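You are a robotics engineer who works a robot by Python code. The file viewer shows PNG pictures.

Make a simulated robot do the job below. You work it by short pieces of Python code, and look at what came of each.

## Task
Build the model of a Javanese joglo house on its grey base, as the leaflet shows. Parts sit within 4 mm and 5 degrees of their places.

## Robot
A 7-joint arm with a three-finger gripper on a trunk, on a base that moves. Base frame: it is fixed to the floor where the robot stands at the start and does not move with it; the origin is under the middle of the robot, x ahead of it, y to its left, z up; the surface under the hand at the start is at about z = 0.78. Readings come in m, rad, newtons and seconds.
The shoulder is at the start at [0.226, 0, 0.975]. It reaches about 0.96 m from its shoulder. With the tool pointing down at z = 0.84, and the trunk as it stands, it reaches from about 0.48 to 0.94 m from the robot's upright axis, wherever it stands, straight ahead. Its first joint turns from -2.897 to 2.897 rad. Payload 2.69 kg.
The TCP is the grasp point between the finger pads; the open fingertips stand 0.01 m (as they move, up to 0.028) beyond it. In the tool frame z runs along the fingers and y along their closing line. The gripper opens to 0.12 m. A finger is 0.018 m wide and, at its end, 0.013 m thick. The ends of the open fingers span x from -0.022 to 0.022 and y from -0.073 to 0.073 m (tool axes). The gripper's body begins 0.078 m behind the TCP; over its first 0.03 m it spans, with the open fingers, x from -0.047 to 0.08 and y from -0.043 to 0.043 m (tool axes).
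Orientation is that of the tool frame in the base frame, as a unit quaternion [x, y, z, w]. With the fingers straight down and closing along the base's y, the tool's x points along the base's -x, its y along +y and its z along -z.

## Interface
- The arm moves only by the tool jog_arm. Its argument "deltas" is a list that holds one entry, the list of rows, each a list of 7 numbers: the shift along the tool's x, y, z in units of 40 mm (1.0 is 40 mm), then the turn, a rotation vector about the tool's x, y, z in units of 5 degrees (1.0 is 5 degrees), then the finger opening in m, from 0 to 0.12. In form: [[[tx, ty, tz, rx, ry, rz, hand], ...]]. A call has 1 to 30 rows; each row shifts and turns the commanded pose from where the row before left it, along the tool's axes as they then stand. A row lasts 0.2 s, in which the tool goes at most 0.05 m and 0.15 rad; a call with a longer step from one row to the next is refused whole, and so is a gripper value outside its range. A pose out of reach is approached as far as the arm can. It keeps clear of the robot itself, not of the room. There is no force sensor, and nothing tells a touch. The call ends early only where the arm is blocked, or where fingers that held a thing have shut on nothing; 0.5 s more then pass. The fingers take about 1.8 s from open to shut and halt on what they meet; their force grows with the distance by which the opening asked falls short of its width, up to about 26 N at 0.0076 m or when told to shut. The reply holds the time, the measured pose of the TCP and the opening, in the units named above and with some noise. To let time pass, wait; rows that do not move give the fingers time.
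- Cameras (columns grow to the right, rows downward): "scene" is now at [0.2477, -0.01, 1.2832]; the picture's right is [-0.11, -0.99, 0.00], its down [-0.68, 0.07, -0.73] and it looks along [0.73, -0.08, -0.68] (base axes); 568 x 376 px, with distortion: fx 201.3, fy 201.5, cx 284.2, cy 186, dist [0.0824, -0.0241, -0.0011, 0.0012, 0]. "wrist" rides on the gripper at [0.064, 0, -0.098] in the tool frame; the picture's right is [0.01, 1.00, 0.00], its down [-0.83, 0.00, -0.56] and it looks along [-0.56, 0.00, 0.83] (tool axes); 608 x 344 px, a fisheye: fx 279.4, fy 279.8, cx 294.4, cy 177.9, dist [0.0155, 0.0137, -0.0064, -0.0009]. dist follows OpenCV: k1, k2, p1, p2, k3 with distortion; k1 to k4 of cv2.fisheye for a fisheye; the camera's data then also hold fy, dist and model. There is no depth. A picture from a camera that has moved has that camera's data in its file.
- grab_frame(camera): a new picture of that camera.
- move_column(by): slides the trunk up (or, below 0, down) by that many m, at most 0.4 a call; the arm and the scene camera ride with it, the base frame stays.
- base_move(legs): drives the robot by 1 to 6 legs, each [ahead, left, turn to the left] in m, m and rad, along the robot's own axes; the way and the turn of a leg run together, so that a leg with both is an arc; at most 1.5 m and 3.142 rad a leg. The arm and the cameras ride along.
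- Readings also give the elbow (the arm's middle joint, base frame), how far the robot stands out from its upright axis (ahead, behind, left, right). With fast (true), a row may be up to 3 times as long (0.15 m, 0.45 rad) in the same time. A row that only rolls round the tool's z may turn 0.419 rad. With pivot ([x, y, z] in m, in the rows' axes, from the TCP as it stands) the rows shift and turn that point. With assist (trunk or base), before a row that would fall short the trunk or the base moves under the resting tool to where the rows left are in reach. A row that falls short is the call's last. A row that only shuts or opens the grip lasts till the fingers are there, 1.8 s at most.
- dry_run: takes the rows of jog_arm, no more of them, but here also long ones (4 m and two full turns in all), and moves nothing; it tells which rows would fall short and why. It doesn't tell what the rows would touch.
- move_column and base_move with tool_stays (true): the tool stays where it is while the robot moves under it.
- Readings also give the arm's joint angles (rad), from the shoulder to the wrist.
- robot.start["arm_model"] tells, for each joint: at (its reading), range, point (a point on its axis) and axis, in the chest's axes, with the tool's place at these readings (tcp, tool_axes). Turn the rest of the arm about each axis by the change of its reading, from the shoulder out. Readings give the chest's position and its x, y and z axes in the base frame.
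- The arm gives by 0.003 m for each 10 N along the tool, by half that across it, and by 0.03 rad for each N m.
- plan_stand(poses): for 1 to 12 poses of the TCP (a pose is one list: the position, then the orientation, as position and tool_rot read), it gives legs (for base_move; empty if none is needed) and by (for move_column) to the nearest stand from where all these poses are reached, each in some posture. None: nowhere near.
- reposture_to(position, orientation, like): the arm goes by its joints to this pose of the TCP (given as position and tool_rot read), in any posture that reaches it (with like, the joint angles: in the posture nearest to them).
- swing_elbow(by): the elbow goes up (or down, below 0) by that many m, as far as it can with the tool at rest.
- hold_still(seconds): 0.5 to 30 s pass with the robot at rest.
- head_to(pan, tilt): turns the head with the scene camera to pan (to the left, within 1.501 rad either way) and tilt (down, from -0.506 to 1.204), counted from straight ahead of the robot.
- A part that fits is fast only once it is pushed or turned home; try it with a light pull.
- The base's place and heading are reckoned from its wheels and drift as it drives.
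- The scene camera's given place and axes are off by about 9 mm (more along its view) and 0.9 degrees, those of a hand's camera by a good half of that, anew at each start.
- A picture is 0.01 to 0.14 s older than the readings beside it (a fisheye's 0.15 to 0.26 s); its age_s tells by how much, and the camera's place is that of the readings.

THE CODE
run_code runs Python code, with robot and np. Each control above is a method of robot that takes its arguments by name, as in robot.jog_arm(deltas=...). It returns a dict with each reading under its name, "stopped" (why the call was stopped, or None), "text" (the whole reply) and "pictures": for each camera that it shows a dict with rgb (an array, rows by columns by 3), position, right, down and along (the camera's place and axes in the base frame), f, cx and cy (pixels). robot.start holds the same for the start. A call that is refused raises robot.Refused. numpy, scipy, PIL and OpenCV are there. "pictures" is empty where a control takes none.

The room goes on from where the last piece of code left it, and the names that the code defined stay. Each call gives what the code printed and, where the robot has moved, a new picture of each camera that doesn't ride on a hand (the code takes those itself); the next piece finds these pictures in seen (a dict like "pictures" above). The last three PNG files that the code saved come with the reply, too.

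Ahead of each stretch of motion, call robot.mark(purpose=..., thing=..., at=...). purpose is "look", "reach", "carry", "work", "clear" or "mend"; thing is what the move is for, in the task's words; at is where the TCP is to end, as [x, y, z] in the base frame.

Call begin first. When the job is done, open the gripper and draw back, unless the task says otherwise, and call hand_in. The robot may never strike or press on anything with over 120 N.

Request:
begin()

```text
The code runs in /workdir/runs/start0.
time: 0.0
position: [0.5691, 0.0778, 1.1072]
tool_rot: [0.0, 1.0, 0.0, 0.0]
gripper_width: 0.1199
joint angles: [0.869, 2.072, -0.908, 1.784, -0.871, 2.011, -1.888]
elbow: [0.442, -0.2142, 1.165]
trunk travel left (down, up): [-0.552, 0.061]
robot x, y, heading: [-0.0, -0.0035, -0.003]
stands out: [0.616, 0.306, 0.306, 0.306]
chest position: [0.1267, 0.0003, 0.9752]
chest axes: [[1.0, 0.0, 0.0], [0.0, 1.0, 0.0], [0.0, 0.0, 1.0]]
head pan, tilt: [-0.11, 0.75]
at 0 s; pictures: scene
```

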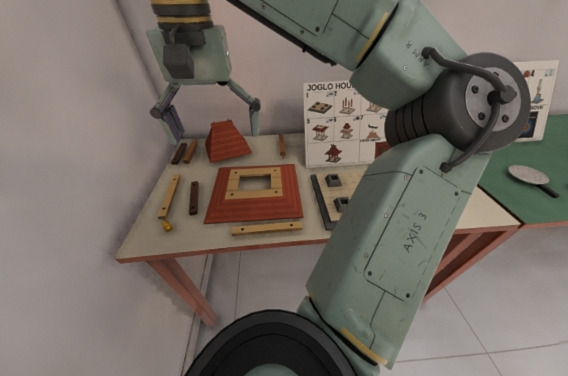

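```python
from PIL import Image
import cv2, os, json
print(robot.start.keys())
print(robot.start['arm_model'])
print([m for m in dir(robot) if not m.startswith('_')])
r=robot.grab_frame(camera='scene'); w=robot.grab_frame(camera='wrist')
print(r['text']); print(w['text'])
ps=r['pictures']['scene']; pw=w['pictures']['wrist']
print({k:v for k,v in ps.items() if k!='rgb'}); print({k:v for k,v in pw.items() if k!='rgb'})
Image.fromarray(ps['rgb']).resize((568*3,376*3),Image.LANCZOS).save('s0.png')
Image.fromarray(pw['rgb']).resize((608*3,344*3),Image.LANCZOS).save('w0.png')
```

```text
dict_keys(['stopped', 'text', 'time', 'position', 'tool_rot', 'gripper_width', 'joint angles', 'elbow', 'trunk travel left (down, up)', 'robot x, y, heading', 'stands out', 'chest position', 'chest axes', 'head pan, tilt', 'pictures', 'arm_model'])
{'at': [0.8683, 2.0724, -0.90827, 1.78303, -0.87005, 2.00992, -1.88862], 'range': [[-2.86234, 2.86234], [-1.15192, 2.16421], [-2.56563, 2.56563], [0.03491, 2.56563], [-2.86234, 2.86234], [-2.00713, 2.00713], [-3.00197, 3.00197]], 'point': [[0.1, 0.0, 0.1], [0.1, 0.0, 0.0], [0.1612, -0.0723, 0.0519], [0.3184, -0.215, 0.1921], [0.3735, -0.1336, 0.2618], [0.4426, 0.0769, 0.3661], [0.4427, 0.0769, 0.2961]], 'axis': [[0.0, 0.0, -1.0], [-0.7633, -0.6461, 0.0], [0.5665, -0.6692, 0.4809], [-0.7144, -0.108, 0.6913], [0.2822, 0.8596, 0.4259], [-0.95, 0.3121, -0.0004], [0.0006, 0.0007, -1.0]], 'slides': [False, False, False, False, False, False, False], 'tcp': [0.4428, 0.077, 0.1307], 'tool_axes': [[-1.0, -0.0004, -0.0006], [-0.0004, 1.0, 0.0007], [0.0006, 0.0007, -1.0]]}
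['Refused', 'start']
taken
taken
{'position': array([ 0.2477, -0.01  ,  1.2832]), 'right': array([-0.109, -0.994,  0.   ]), 'down': array([-0.6774,  0.0743, -0.7318]), 'along': array([ 0.7275, -0.0798, -0.6815]), 'f': 201.3, 'cx': 284.2, 'cy': 186.0, 'fy': 201.5, 'dist': array([ 0.0824, -0.0241, -0.0011,  0.0012,  0.    ]), 'model': 'radial', 'age_s': 0.02}
{'position': array([0.5042, 0.0755, 1.203 ]), 'right': array([-3.3e-03,  1.0e+00,  5.0e-04]), 'down': array([0.83  , 0.0025, 0.5577]), 'along': array([ 0.5577,  0.0022, -0.83  ]), 'f': 279.4, 'cx': 294.4, 'cy': 177.9, 'fy': 279.8, 'dist': array([ 0.0155,  0.0137, -0.0064, -0.0009]), 'model': 'fisheye', 'age_s': 0.203}
at 0 s; pictures: s0.png, w0.png
```

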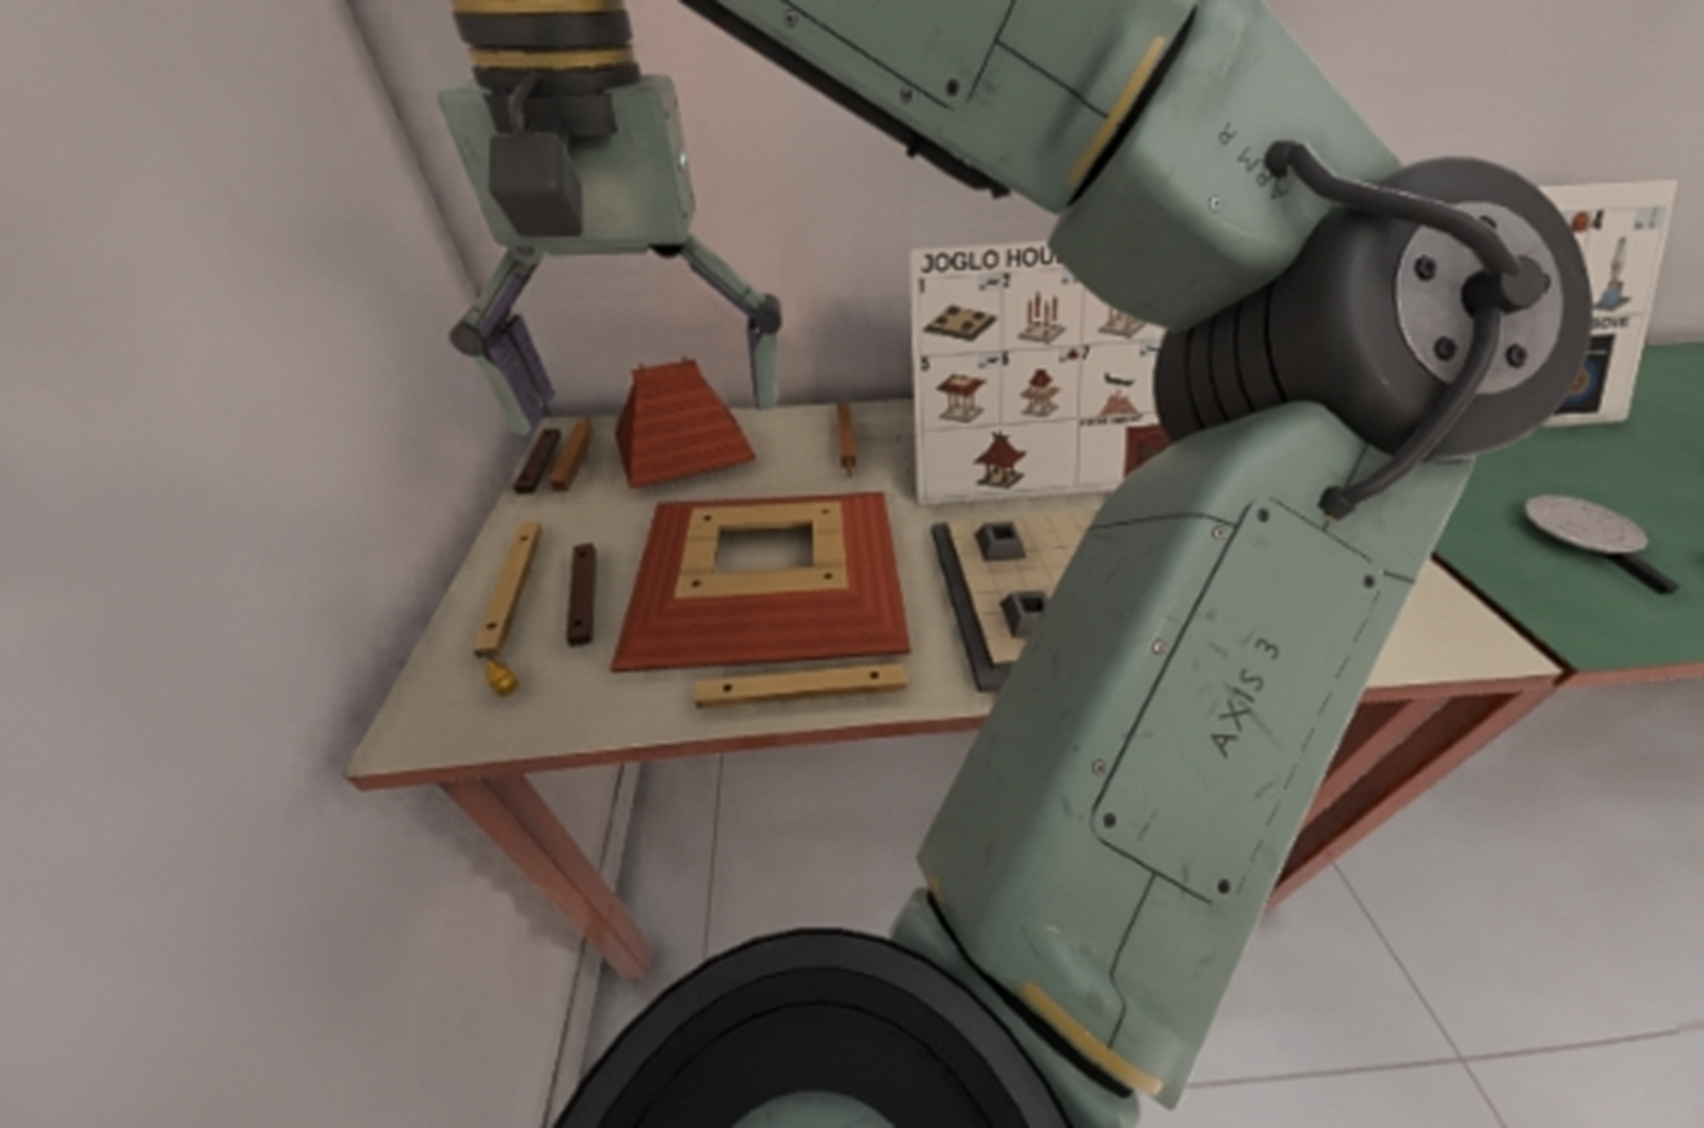

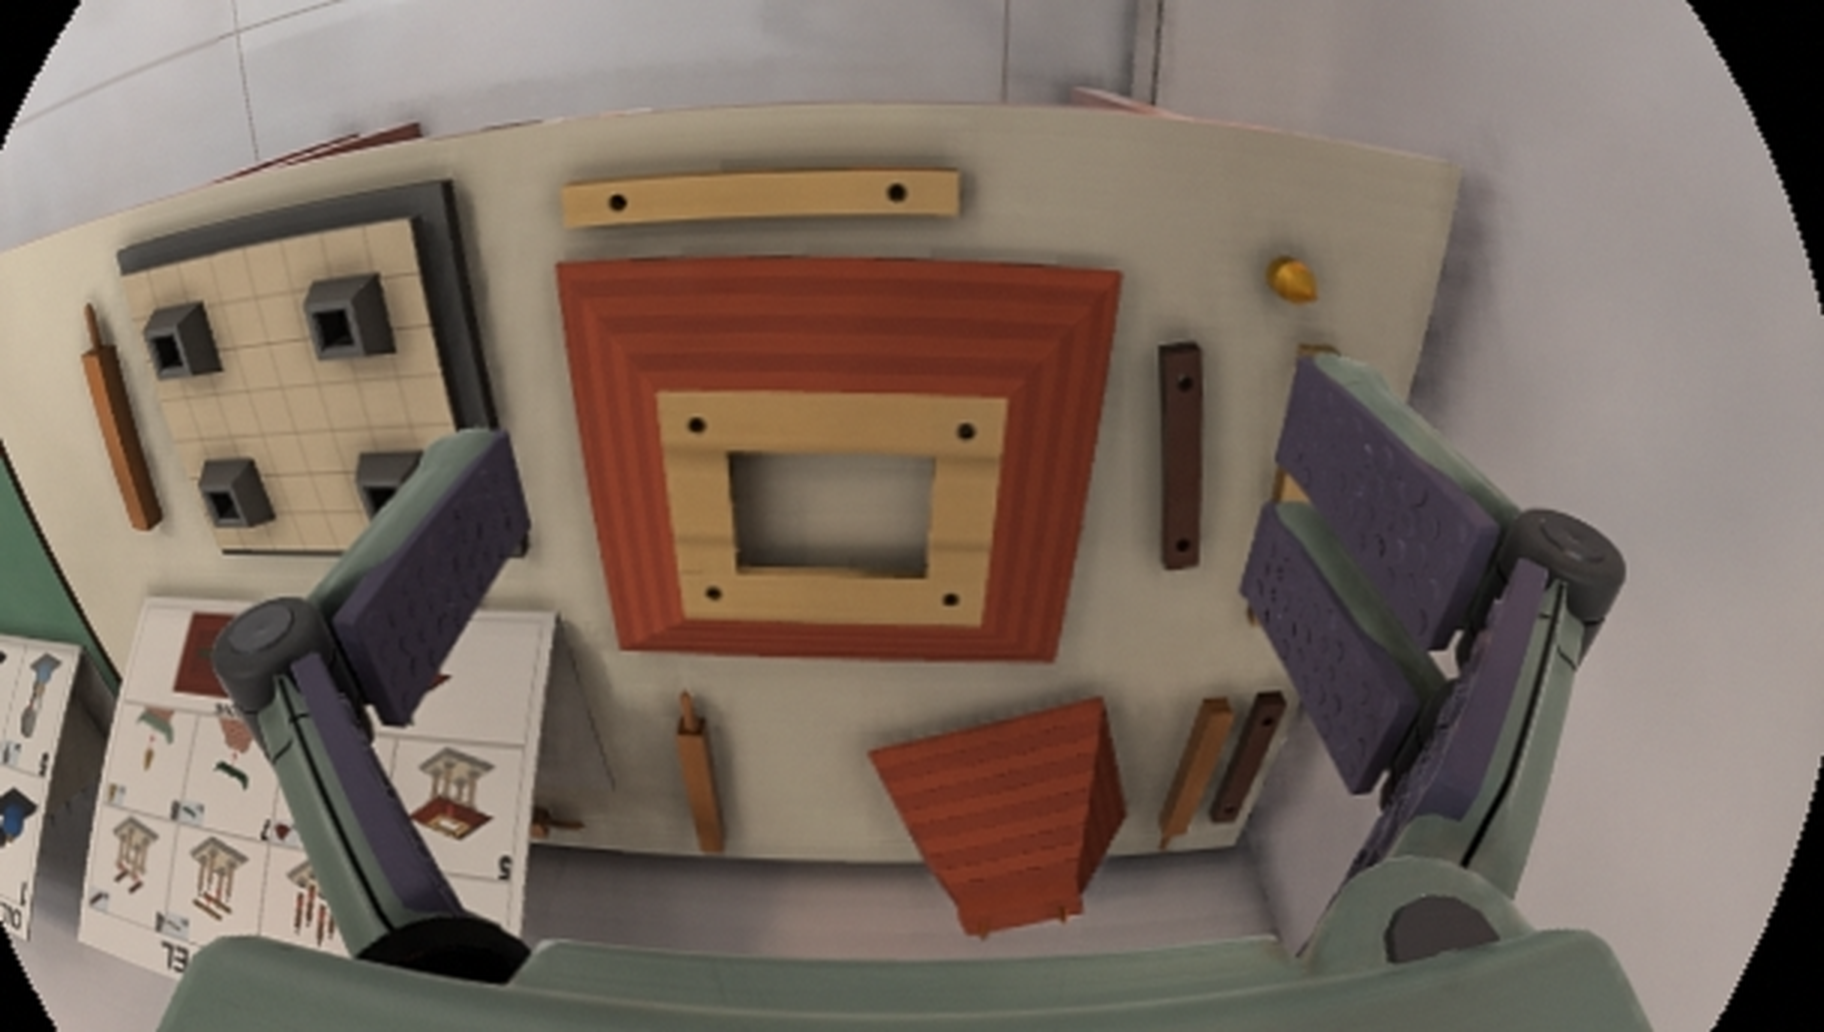

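```python
from scipy.spatial.transform import Rotation as Rot
from scipy.optimize import least_squares
np.set_printoptions(precision=4,suppress=True,linewidth=160)
def grab(cam,n=6):
    ims=[];P=[];Rs=[]
    for i in range(n):
        p=robot.grab_frame(camera=cam)['pictures'][cam]
        ims.append(p['rgb'].astype(np.float32));P.append(p['position']);Rs.append(np.c_[p['right'],p['down'],p['along']])
    p=dict(p);p['rgb']=np.mean(ims,0);p['position']=np.mean(P,0)
    U,S,Vt=np.linalg.svd(np.mean(Rs,0));p['R']=U@Vt
    p['std']=(np.std(ims,0).mean(),np.std(P,0))
    return p
def Kmat(p): return np.array([[p['f'],0,p['cx']],[0,p['fy'],p['cy']],[0,0,1.]])
def proj(p,X):
    X=np.asarray(X,float);sh=X.shape[:-1]
    c=(X.reshape(-1,3)-p['position'])@p['R']
    d=p['dist']
    if p['model']=='fisheye':
        r=np.hypot(c[:,0],c[:,1])+1e-12;th=np.arctan2(r,c[:,2])
        td=th*(1+d[0]*th**2+d[1]*th**4+d[2]*th**6+d[3]*th**8)
        x=td*c[:,0]/r;y=td*c[:,1]/r
    else:
        a=c[:,0]/c[:,2];b=c[:,1]/c[:,2];r2=a*a+b*b
        k=1+d[0]*r2+d[1]*r2**2+d[4]*r2**3
        x=a*k+2*d[2]*a*b+d[3]*(r2+2*a*a);y=b*k+d[2]*(r2+2*b*b)+2*d[3]*a*b
    return np.stack([x*p['f']+p['cx'],y*p['fy']+p['cy']],-1).reshape(sh+(2,))
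def ray(p,uv):
    uv=np.asarray(uv,float).reshape(-1,2);d=p['dist']
    if p['model']=='fisheye':
        x=(uv[:,0]-p['cx'])/p['f'];y=(uv[:,1]-p['cy'])/p['fy'];td=np.hypot(x,y)+1e-12;th=td.copy()
        for i in range(20): th=td/(1+d[0]*th**2+d[1]*th**4+d[2]*th**6+d[3]*th**8)
        c=np.stack([np.sin(th)*x/td,np.sin(th)*y/td,np.cos(th)],-1)
    else:
        n=cv2.undistortPointsIter(uv.reshape(-1,1,2),Kmat(p),np.array(d),None,None,(3,50,1e-9)).reshape(-1,2)
        c=np.c_[n,np.ones(len(n))];c/=np.linalg.norm(c,axis=1)[:,None]
    return c@p['R'].T
def onz(p,uv,z):
    d=ray(p,uv);t=(z-p['position'][2])/d[:,2]
    return (p['position']+d*t[:,None]).squeeze()
def tri(obs):
    A=np.zeros((3,3));b=np.zeros(3)
    for p,uv in obs:
        d=ray(p,uv)[0];M=np.eye(3)-np.outer(d,d);A+=M;b+=M@p['position']
    X=np.linalg.solve(A,b)
    return X,[np.round(proj(p,X)-uv,2) for p,uv in obs]
def save(a,n): Image.fromarray(np.clip(a,0,255).astype(np.uint8)).save(n)
def crop(p,x0,y0,x1,y1,s,n=None,grid=10,gain=1.0,pts=None,gamma=1.0):
    W=int((x1-x0)*s);H=int((y1-y0)*s)
    mx,my=np.meshgrid(x0+np.arange(W)/s,y0+np.arange(H)/s)
    a=cv2.remap(p['rgb'].astype(np.float32),mx.astype(np.float32),my.astype(np.float32),cv2.INTER_CUBIC)
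    a=np.clip(255*(np.clip(a*gain,0,255)/255)**gamma,0,255).astype(np.uint8).copy()
    if grid:
        for x in range(int(np.ceil(x0/grid))*grid,int(x1),grid):
            X=int(round((x-x0)*s));cv2.line(a,(X,0),(X,8),(0,255,255),1);cv2.putText(a,str(x),(X+2,20),0,0.4,(0,255,255),1)
        for y in range(int(np.ceil(y0/grid))*grid,int(y1),grid):
            Y=int(round((y-y0)*s));cv2.line(a,(0,Y),(8,Y),(0,255,255),1);cv2.putText(a,str(y),(10,Y+4),0,0.4,(0,255,255),1)
    if pts is not None:
        for u,v in np.reshape(pts,(-1,2)):
            cv2.drawMarker(a,(int(round((u-x0)*s)),int(round((v-y0)*s))),(0,255,0),cv2.MARKER_CROSS,9,1)
    if n: save(a,n)
    return a
def planeview(p,O,ex,ey,W,H,res):
    u,v=np.meshgrid(np.arange(W)*res,np.arange(H)*res)
    X=np.array(O)+u[...,None]*np.array(ex)+v[...,None]*np.array(ey)
    m=proj(p,X).astype(np.float32)
    return cv2.remap(p['rgb'].astype(np.float32),m[...,0],m[...,1],cv2.INTER_CUBIC)
def top(p,z,x0,x1,y0,y1,res=0.0005,n=None,grid=0.05,gain=1.0):
    W=int((y1-y0)/res);H=int((x1-x0)/res)
    a=np.clip(planeview(p,[x1,y1,z],[0,-1,0],[-1,0,0],W,H,res)*gain,0,255).astype(np.uint8).copy()
    if grid:
        for x in np.arange(np.ceil(x0/grid)*grid,x1,grid):
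            for y in np.arange(np.ceil(y0/grid)*grid,y1,grid):
                cv2.drawMarker(a,(int(round((y1-y)/res)),int(round((x1-x)/res))),(0,255,255),cv2.MARKER_CROSS,7,1)
            cv2.putText(a,'%.3f'%x,(2,int((x1-x)/res)+4),0,0.45,(0,255,255),1)
        for y in np.arange(np.ceil(y0/grid)*grid,y1,grid): cv2.putText(a,'%.3f'%y,(int((y1-y)/res)-20,12),0,0.45,(0,255,255),1)
    if n: save(a,n)
    return a
S0=grab('scene',12);W0=grab('wrist',12)
print(S0['std'],W0['std'],W0['position'],W0['R'])
crop(S0,295,75,395,175,10,'a.png',grid=0,gain=1.3)
save(crop(W0,20,190,200,335,8,grid=0,gain=1.3)[::-1,::-1],'b.png')
top(W0,0.78,0.5,1.25,-0.6,0.6,0.0007,'c.png',gain=1.2)
```

```text
(np.float32(0.7165495), array([0., 0., 0.])) (np.float32(4.9600983), array([0., 0., 0.])) [0.5042 0.0755 1.203 ] [[-0.0033  0.83    0.5577]
 [ 1.      0.0025  0.0022]
 [ 0.0005  0.5577 -0.83  ]]
at 0 s; pictures: a.png, b.png, c.png
```

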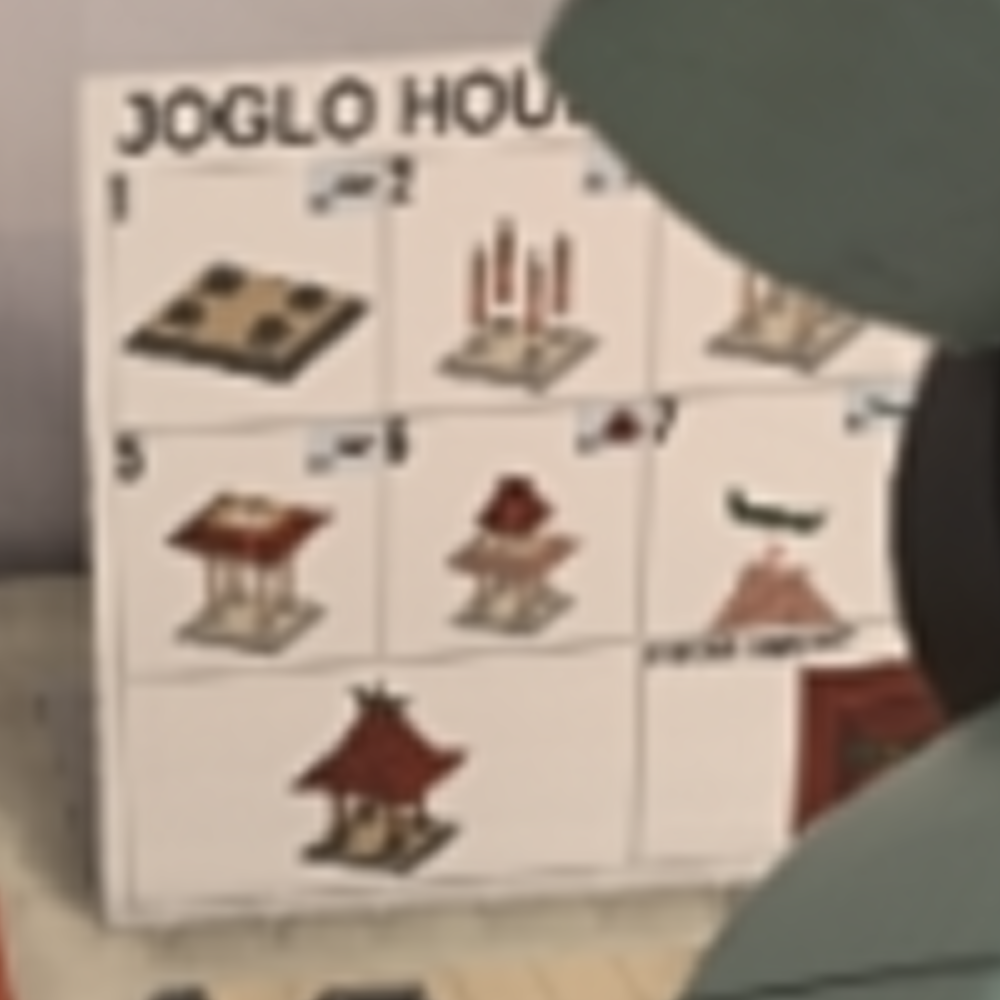

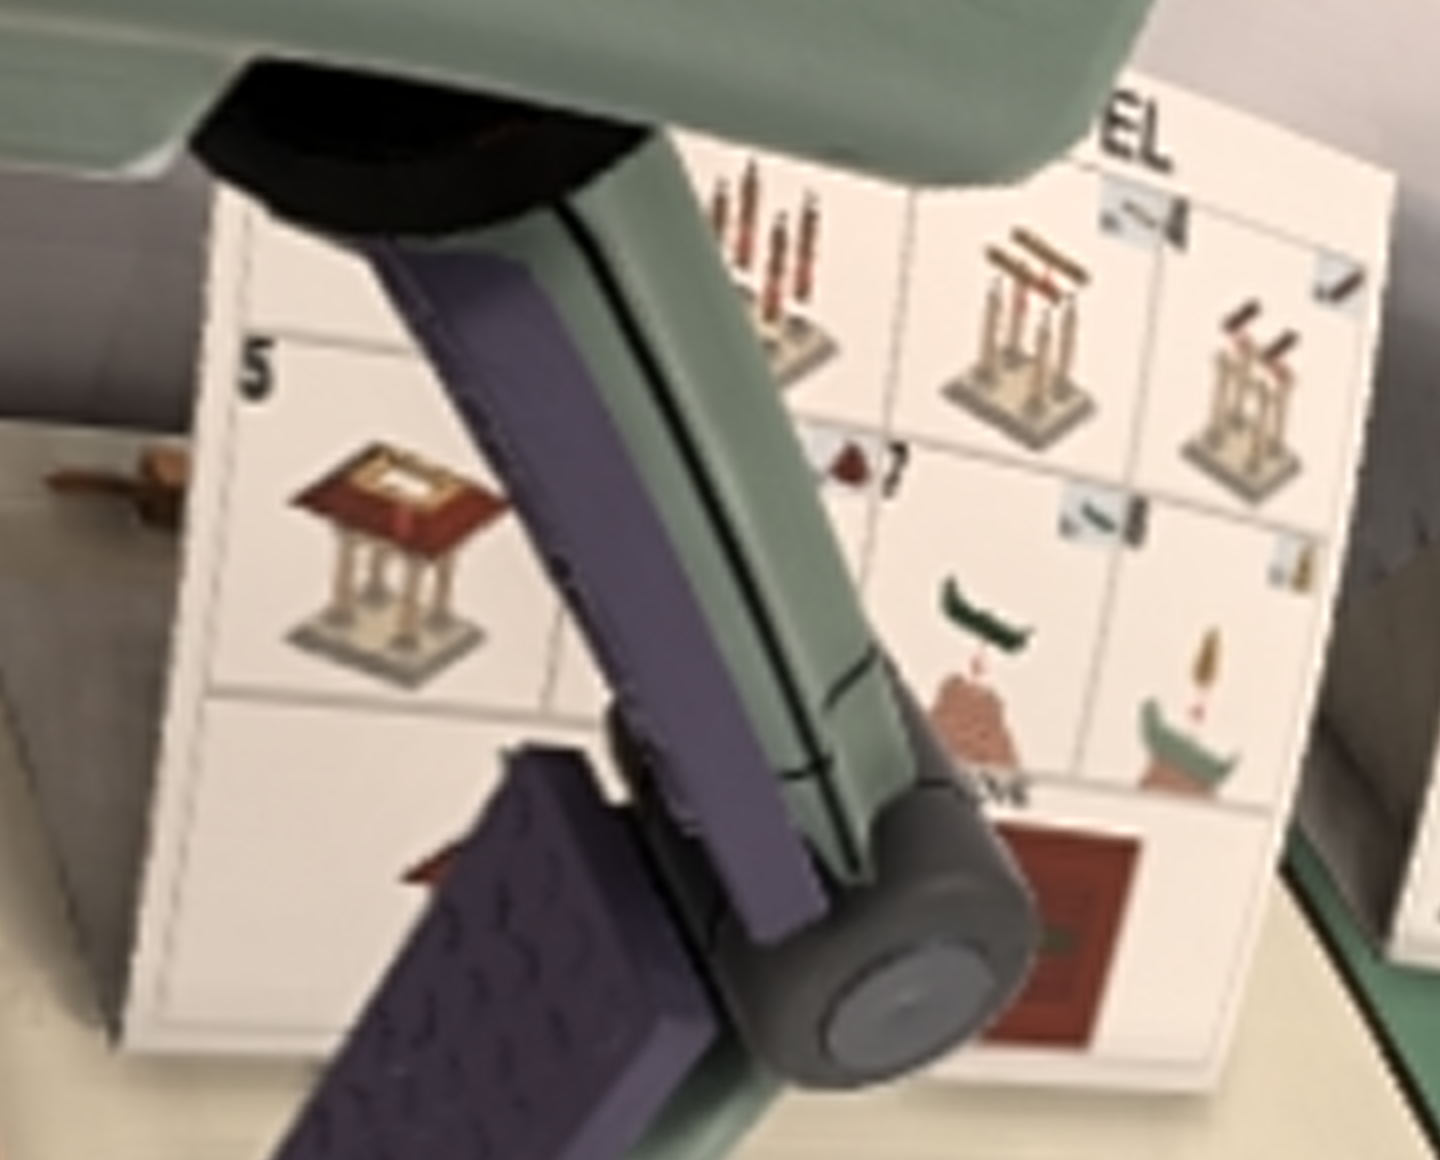

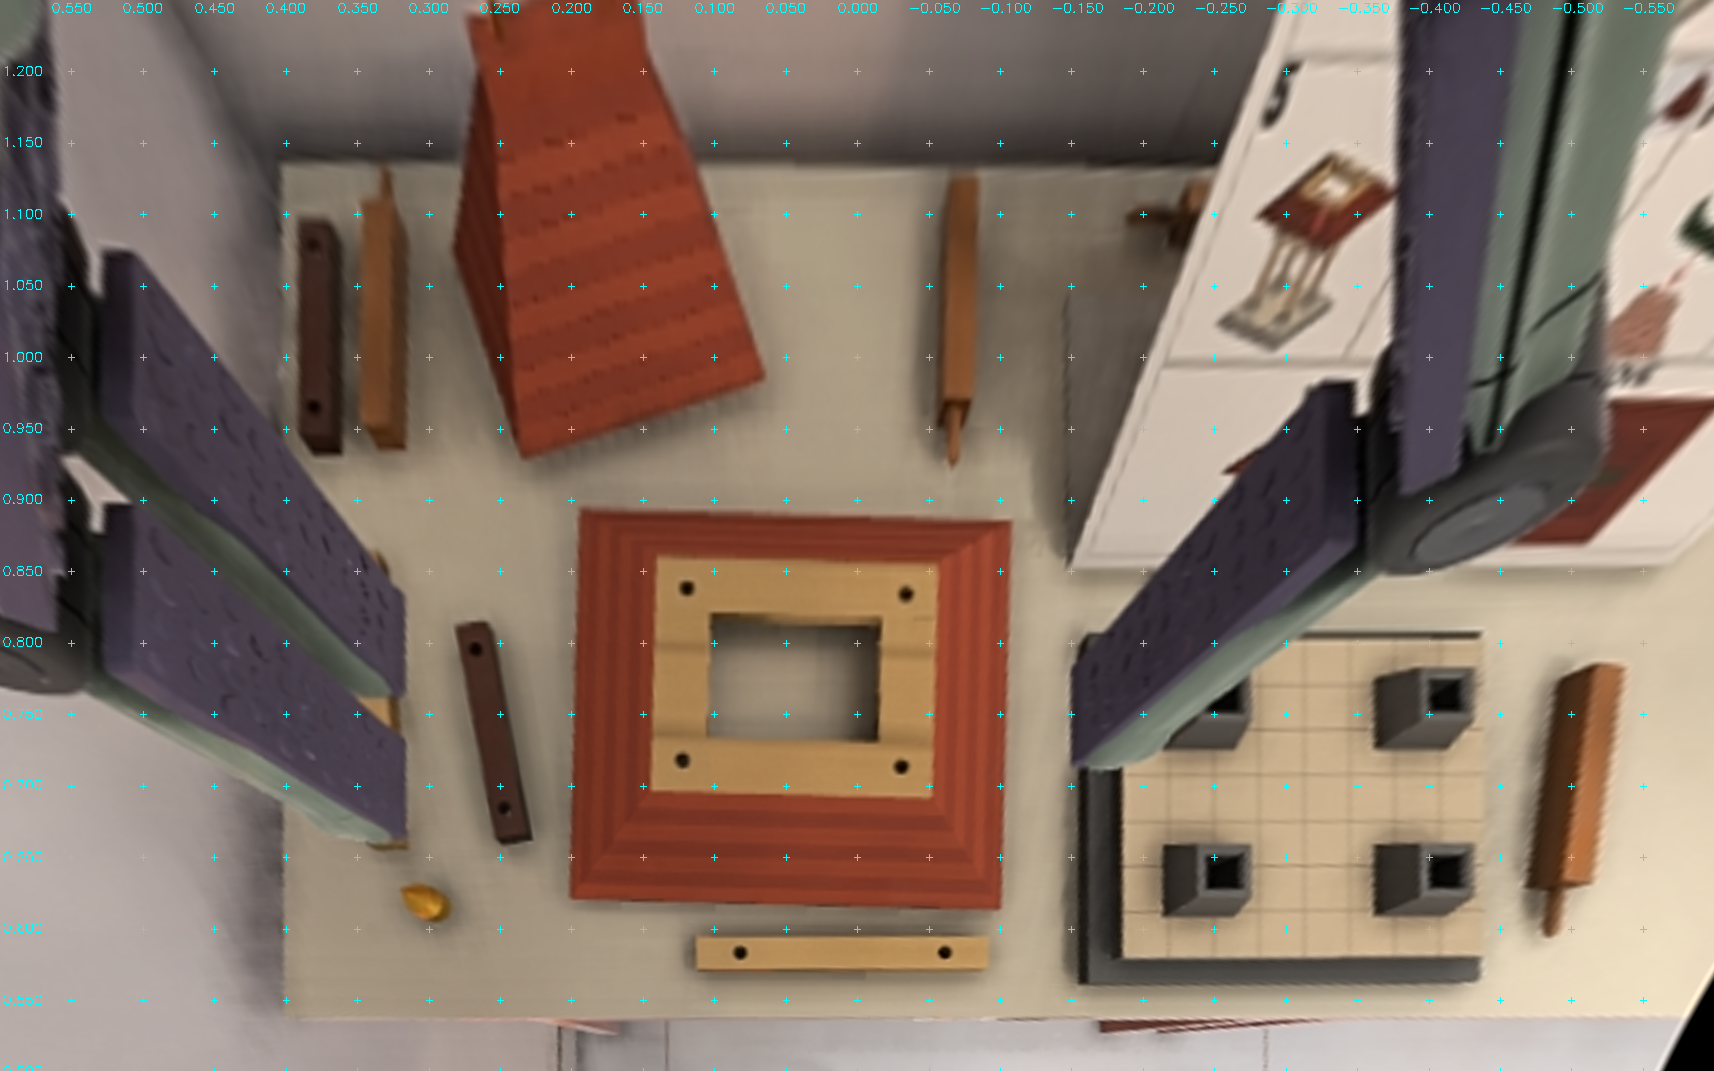

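```python
print('left wall floor line',onz(S0,np.array([[612,790],[560,1060]])/3,0.0),onz(S0,np.array([[637,790],[585,1060]])/3,0.0), onz(W0,np.array([[1132,60],[1158,60]])/3,0))
for p,uv in [(S0,(365/3,40/3)),(S0,(450/3,230/3)),(W0,(1260/3,890/3)),(W0,(1290/3,940/3))]:
    d=ray(p,uv)[0];print(p['position'],d, d[1]/d[0])
print('leaflet BL',onz(S0,(306,167.5),0.78),onz(W0,(557/3,613/3),0.78),'BR',onz(W0,(146/3,597/3),0.78))
d=ray(S0,(303.3,82.7))[0];t=(-0.147+0.01)/d[1];print('TL',S0['position']+t*d)
d=ray(W0,(78/3,940/3))[0];t=(-0.565-0.0755)/d[1];print('TR',W0['position']+t*d)
top(S0,0.78,0.45,1.25,-0.9,0.5,0.0008,'a.png',gain=1.3)
top(W0,0.78,0.45,1.25,-0.9,0.5,0.0008,'b.png',gain=1.3)
save(crop(W0,160,190,440,335,6,grid=0,gain=1.3)[::-1,::-1],'c.png')
```

```text
left wall floor line [[0.9384 0.4414 0.    ]
 [0.4932 0.4366 0.    ]] [[0.9316 0.388  0.    ]
 [0.488  0.3971 0.    ]] [[0.5224 0.4206 0.    ]
 [0.5183 0.4585 0.    ]]
[ 0.2477 -0.01    1.2832] [ 0.9086  0.413  -0.0626] 0.45452895658584014
[ 0.2477 -0.01    1.2832] [ 0.8868  0.3991 -0.233 ] 0.450088221022333
[0.5042 0.0755 1.203 ] [ 0.7827  0.4215 -0.4579] 0.5385365904231313
[0.5042 0.0755 1.203 ] [ 0.8007  0.4475 -0.3983] 0.5589554029542501
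leaflet BL [ 0.8846 -0.1689  0.78  ] [ 0.8546 -0.1471  0.78  ] BR [ 0.8568 -0.5663  0.78  ]
TL [ 0.9403 -0.147   1.0773]
TR [ 1.0047 -0.565   1.0413]
at 0 s; pictures: a.png, b.png, c.png
```

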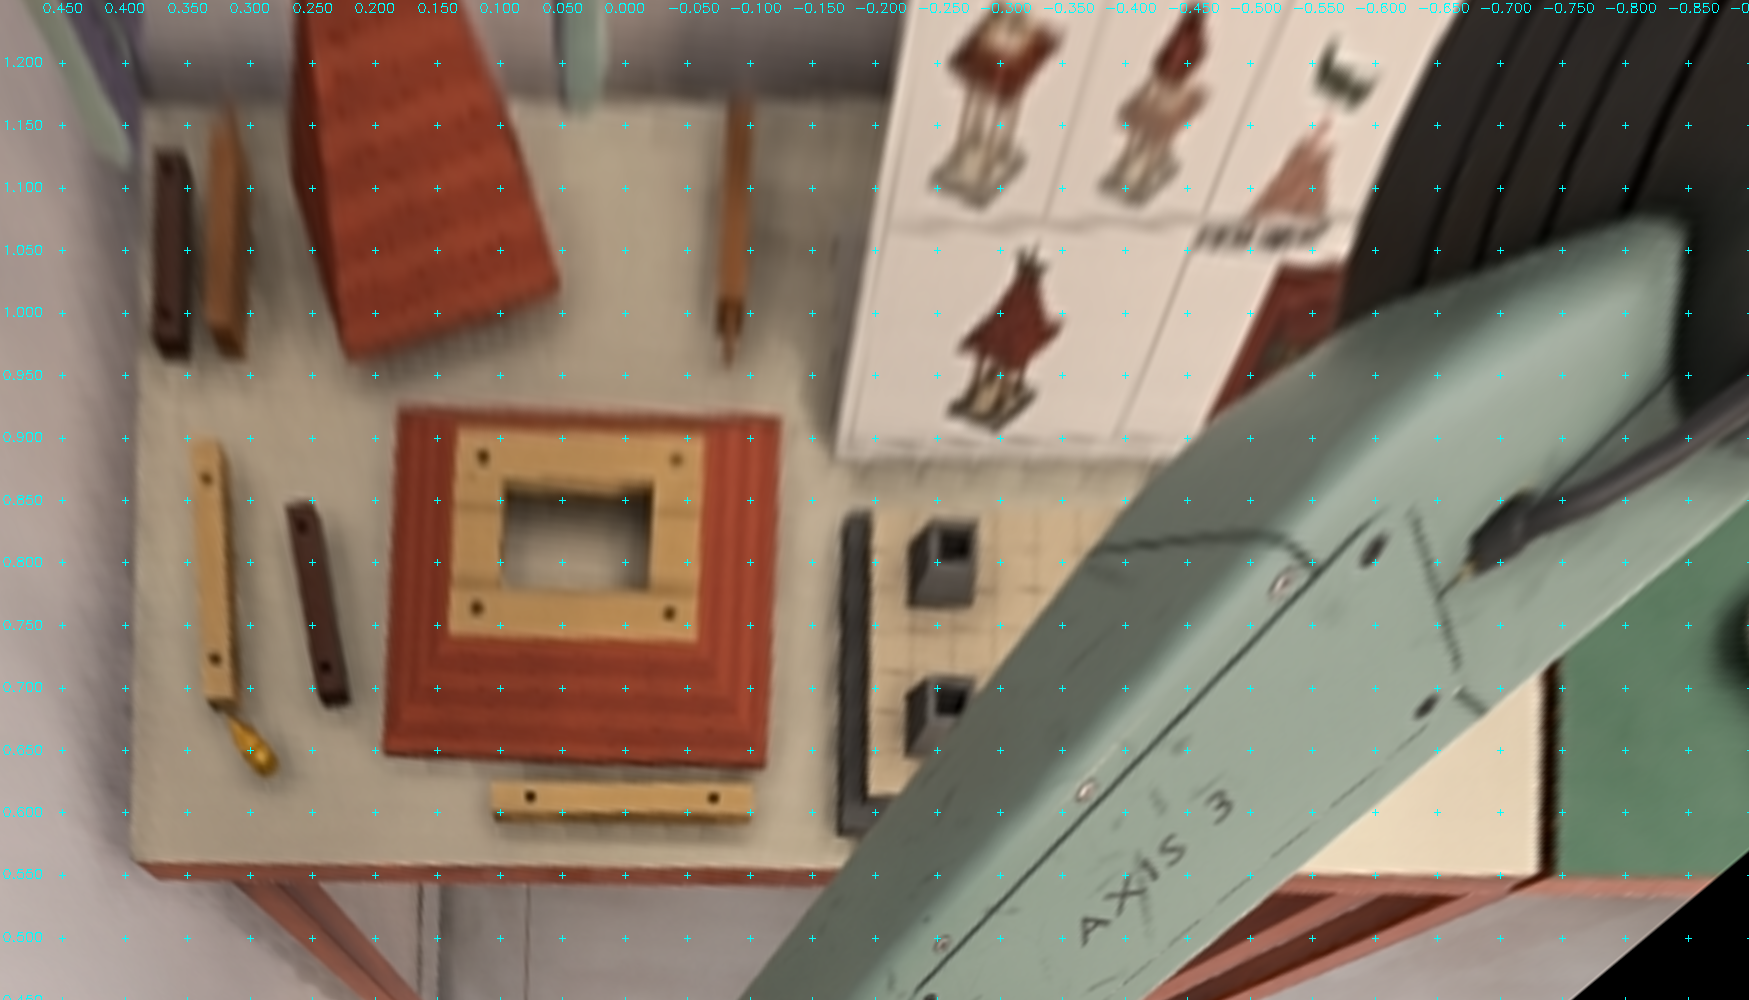

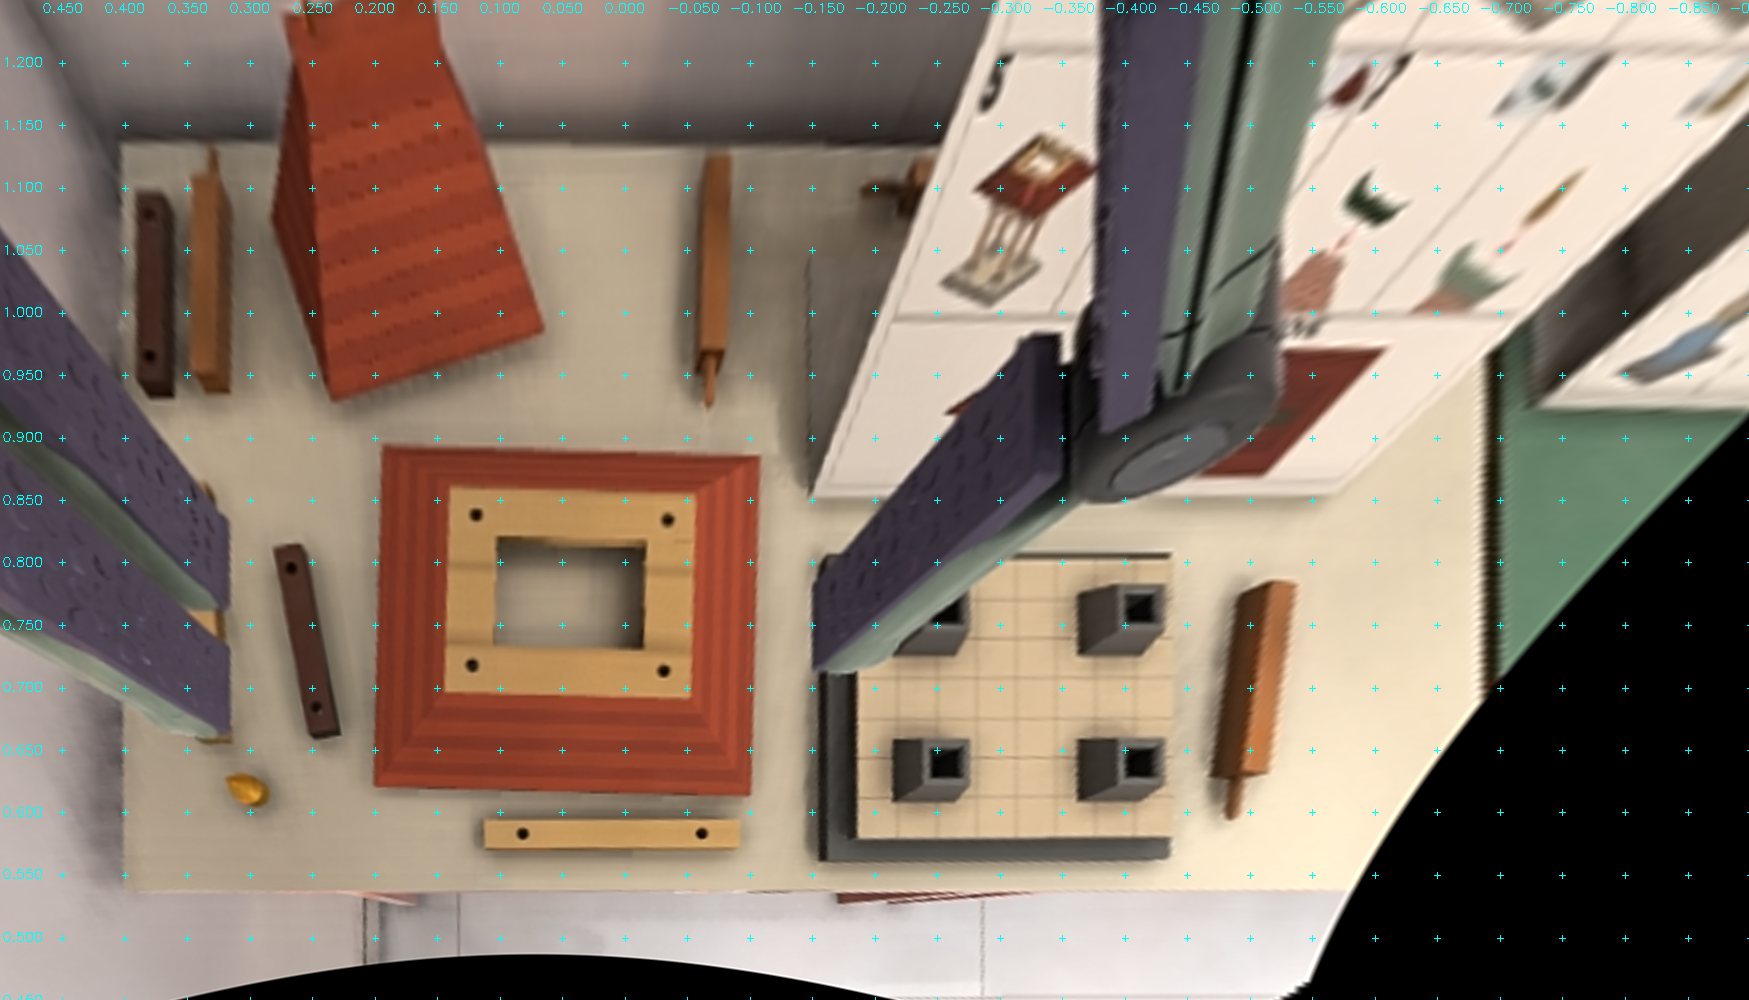

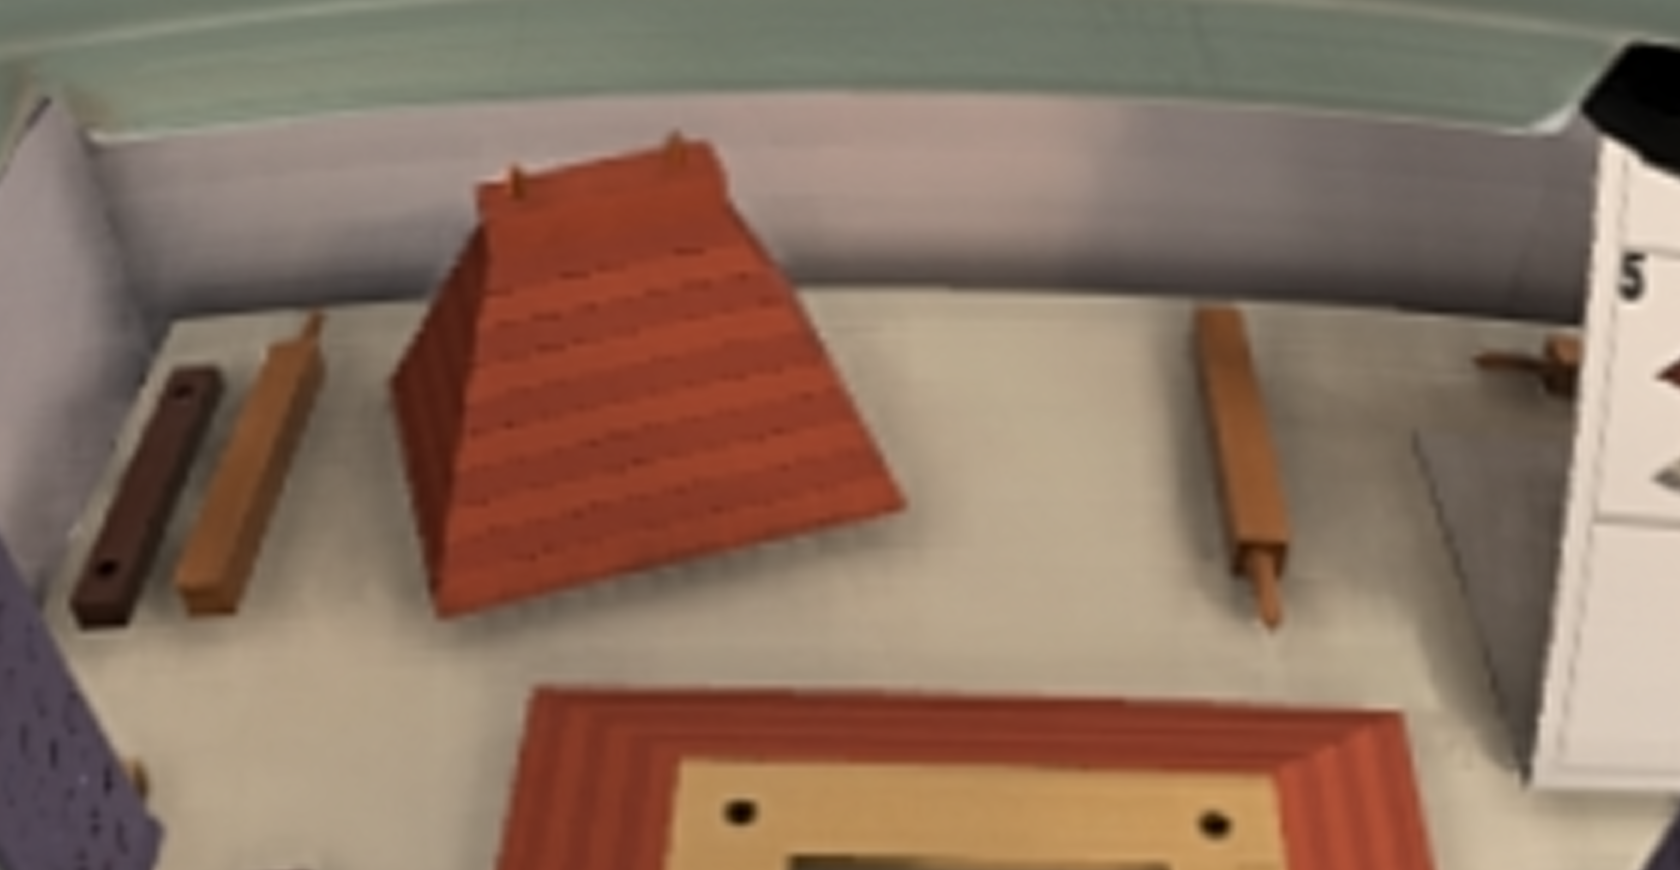

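```python
AM=robot.start['arm_model'];Q0=np.array(AM['at']);LIM=np.array(AM['range']);PT=np.array(AM['point']);AX=np.array(AM['axis']);AX=AX/np.linalg.norm(AX,axis=1)[:,None]
TCP0=np.array(AM['tcp']);RT0=Rot.from_matrix(np.array(AM['tool_axes']).T).as_matrix()
def rv(v):
    v=np.asarray(v,float);t=np.linalg.norm(v)
    if t<1e-12: return np.eye(3)
    k=v/t;K=np.array([[0,-k[2],k[1]],[k[2],0,-k[0]],[-k[1],k[0],0]]);return np.eye(3)+np.sin(t)*K+(1-np.cos(t))*K@K
def lg(R): return Rot.from_matrix(R).as_rotvec()
def Rz(a): return rv([0,0,a])
def fk(q,cp=np.zeros(3),cR=np.eye(3)):
    R=cR.copy();t=np.array(cp,float);pts=[];axs=[]
    for i in range(7):
        p=R@PT[i]+t;a=R@AX[i];pts.append(p);axs.append(a)
        Ri=rv(a*(q[i]-Q0[i]));R=Ri@R;t=Ri@(t-p)+p
    return R@TCP0+t,R@RT0,np.array(pts),np.array(axs)
print(fk(np.zeros(7)))
RD=np.diag([-1.,1,-1]);D2R=np.pi/180
def Rtool(yaw=0,pitch=0):
    # yaw about world z; pitch>0 swings the fingers toward the heading (body leans to the camera side)
    return Rz(yaw*D2R)@rv([0,-pitch*D2R,0])@RD
print(Rtool(0,20))
ST=robot.start
def cur(): return np.array(ST['position']),Rot.from_quat(ST['tool_rot']).as_matrix()
def row(p0,R0,p1,R1,g): return [float(x) for x in np.r_[R0.T@(np.array(p1)-p0)/0.04,lg(R0.T@R1)/(5*D2R),g]]
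p,R=cur()
d=robot.dry_run(deltas=[[row(p,R,[0.62,-0.45,0.98],Rtool(0,20),0.06)]]);print(d)
print(robot.plan_stand(poses=[[1.09,-0.26,0.81]+list(Rot.from_matrix(Rtool(-90,20)).as_quat())]))
crop(W0,130,125,200,250,8,'a.png',gain=1.6);crop(W0,400,105,520,275,6,'b.png',gain=1.6)
```

```text
(array([ 0.0999,  0.    , -0.9555]), array([[-1., -0., -0.],
       [-0.,  1.,  0.],
       [ 0.,  0., -1.]]), array([[ 0.1   ,  0.    ,  0.1   ],
       [ 0.1   ,  0.    ,  0.    ],
       [ 0.1   ,  0.    , -0.108 ],
       [ 0.1352, -0.    , -0.36  ],
       [ 0.0999, -0.    , -0.4752],
       [ 0.0999, -0.    , -0.7201],
       [ 0.0999,  0.    , -0.7901]]), array([[ 0.    ,  0.    , -1.    ],
       [-0.0001, -1.    ,  0.    ],
       [ 0.0001,  0.    , -1.    ],
       [-0.    , -1.    , -0.0001],
       [-0.    ,  0.0001, -1.    ],
       [ 0.    , -1.    , -0.0001],
       [-0.    ,  0.    , -1.    ]]))
[[-0.9397  0.      0.342 ]
 [ 0.      1.      0.    ]
 [-0.342   0.     -0.9397]]
{'stopped': None, 'text': 'would fall short: row 1 (row 1: joint 6, 7 at its end (1 is at the shoulder); short by 0.1 m and 0.07 rad; another posture of the arm reaches the last pose; with assist the robot looks for a place from which the rows are in reach)', 'would fall short': 'row 1 (row 1: joint 6, 7 at its end (1 is at the shoulder); short by 0.1 m and 0.07 rad; another posture of the arm reaches the last pose; with assist the robot looks for a place from which the rows are in reach)', 'pictures': {}}
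{'stopped': None, 'text': 'legs: [[0.3, -0.075, 0.0]]\nby: 0.0', 'legs': [[0.3, -0.075, 0.0]], 'by': 0.0, 'pictures': {}}
at 0 s; pictures: scene, a.png, b.png
```

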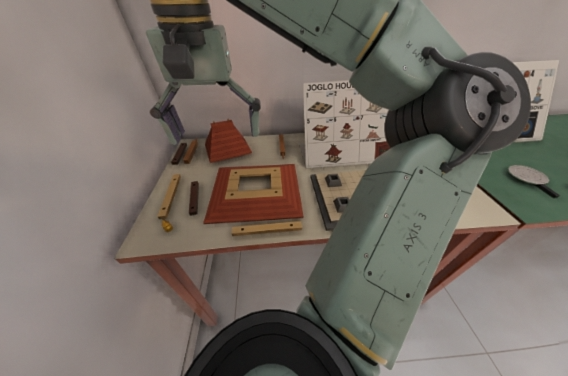

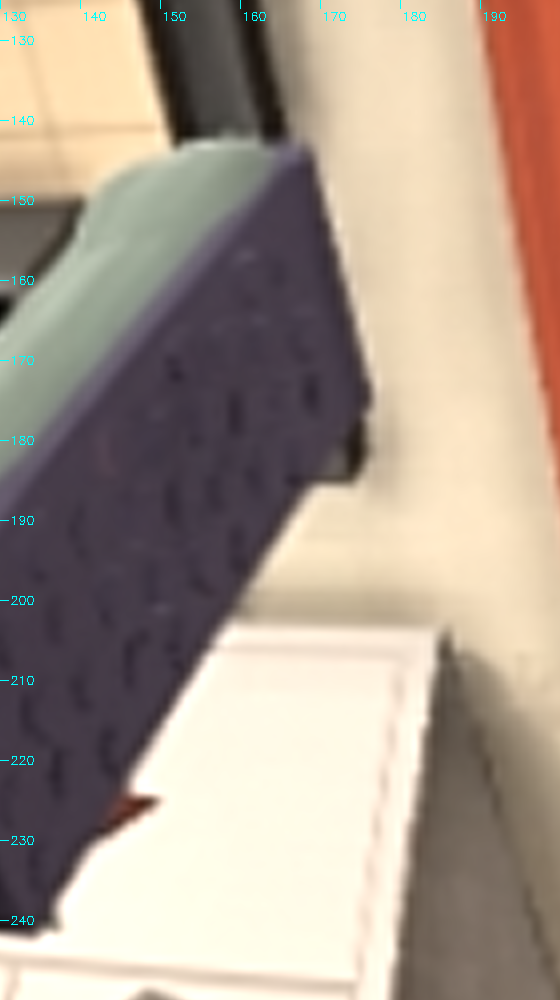

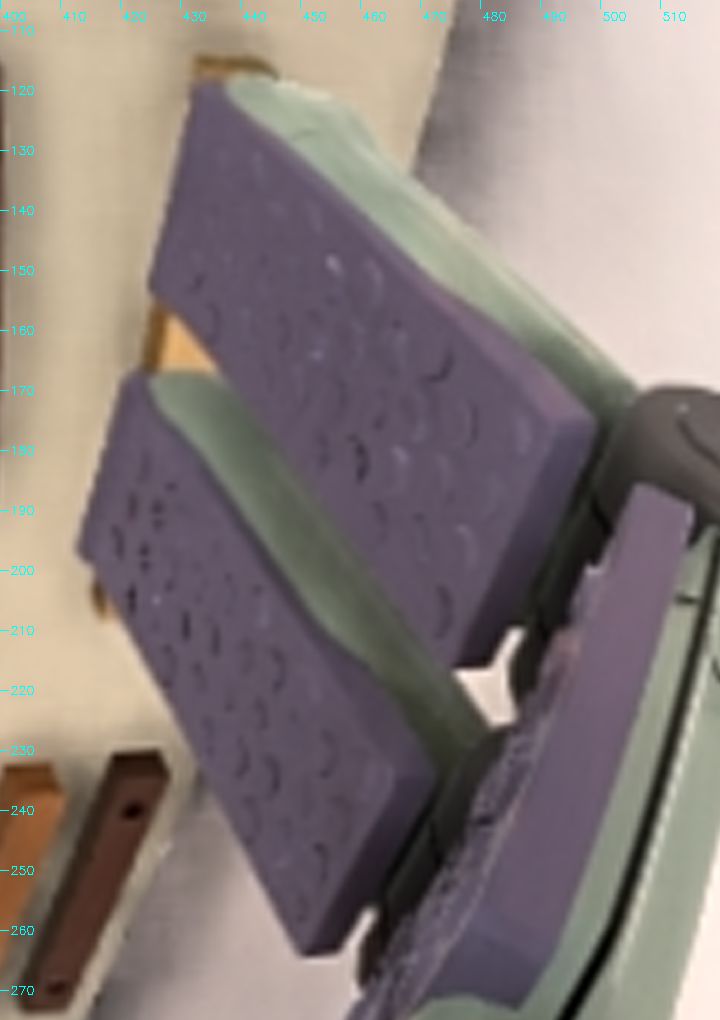

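```python
p,R=cur()
print('given cam in tool',R.T@(W0['position']-p));print(R.T@W0['R'])
pf,Rf,_,_=fk(Q0,ST['chest position'],Rz(-0.003));print(pf,Rf.T@(W0['position']-pf));print(Rf.T@W0['R'])
for i in range(3):
    r=robot.grab_frame(camera='wrist');print({k:v for k,v in r.items() if k!='pictures'})
RCN=RD.T@W0['R'];TCN=np.array([0.064,0,-0.098])
def toolcam(t,Rc):
    c={k:W0[k] for k in ['f','fy','cx','cy','dist','model']};c['position']=np.array(t);c['R']=Rc;return c
FU=np.array([[168.3,143],[176.5,175.5],[432.3,118.8],[424.7,153],[420.8,167],[412.6,196.5],[136.7,241],[490,174.5],[476,216],[465.5,232],[450.5,264]])
def FX(zr,zt=0.01): return np.array([[.009,-.06,zt],[-.009,-.06,zt],[.022,.06,zt],[.004,.06,zt],[-.004,.06,zt],[-.022,.06,zt],[-.009,-.06,zr],[.022,.06,zr],[.004,.06,zr],[-.004,.06,zr],[-.022,.06,zr]])
def f(x): return np.r_[(proj(toolcam(TCN+x[:3],rv(x[3:6])@RCN),FX(x[6]))-FU).ravel(),x[3:6]/0.008*0.7]
s=least_squares(f,np.r_[np.zeros(6),-0.03]);print(s.x,s.fun.round(1))
```

```text
given cam in tool [ 0.0649 -0.0023 -0.0958]
[[ 0.0033 -0.83   -0.5577]
 [ 1.      0.0025  0.0022]
 [-0.0005 -0.5577  0.83  ]]
[0.5697 0.076  1.1059] [ 0.0655 -0.0006 -0.0971]
[[ 0.0059 -0.8304 -0.5572]
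 [ 1.      0.005   0.0031]
 [ 0.0002 -0.5572  0.8304]]
{'stopped': None, 'text': 'taken', 'taken': ''}
{'stopped': None, 'text': 'taken', 'taken': ''}
{'stopped': None, 'text': 'taken', 'taken': ''}
[-0.0035 -0.0038 -0.0017 -0.008   0.0179 -0.0067 -0.0365] [ 0.6 -1.1 -0.1 -0.5  1.1 -1.   0.4 -0.1  0.5  0.4  0.3  0.5  0.7  2.1  1.7 -2.2 -2.8  0.  -0.2  0.7 -1.9  0.9 -0.7  1.6 -0.6]
at 0 s; pictures: none, as the robot has not moved
```

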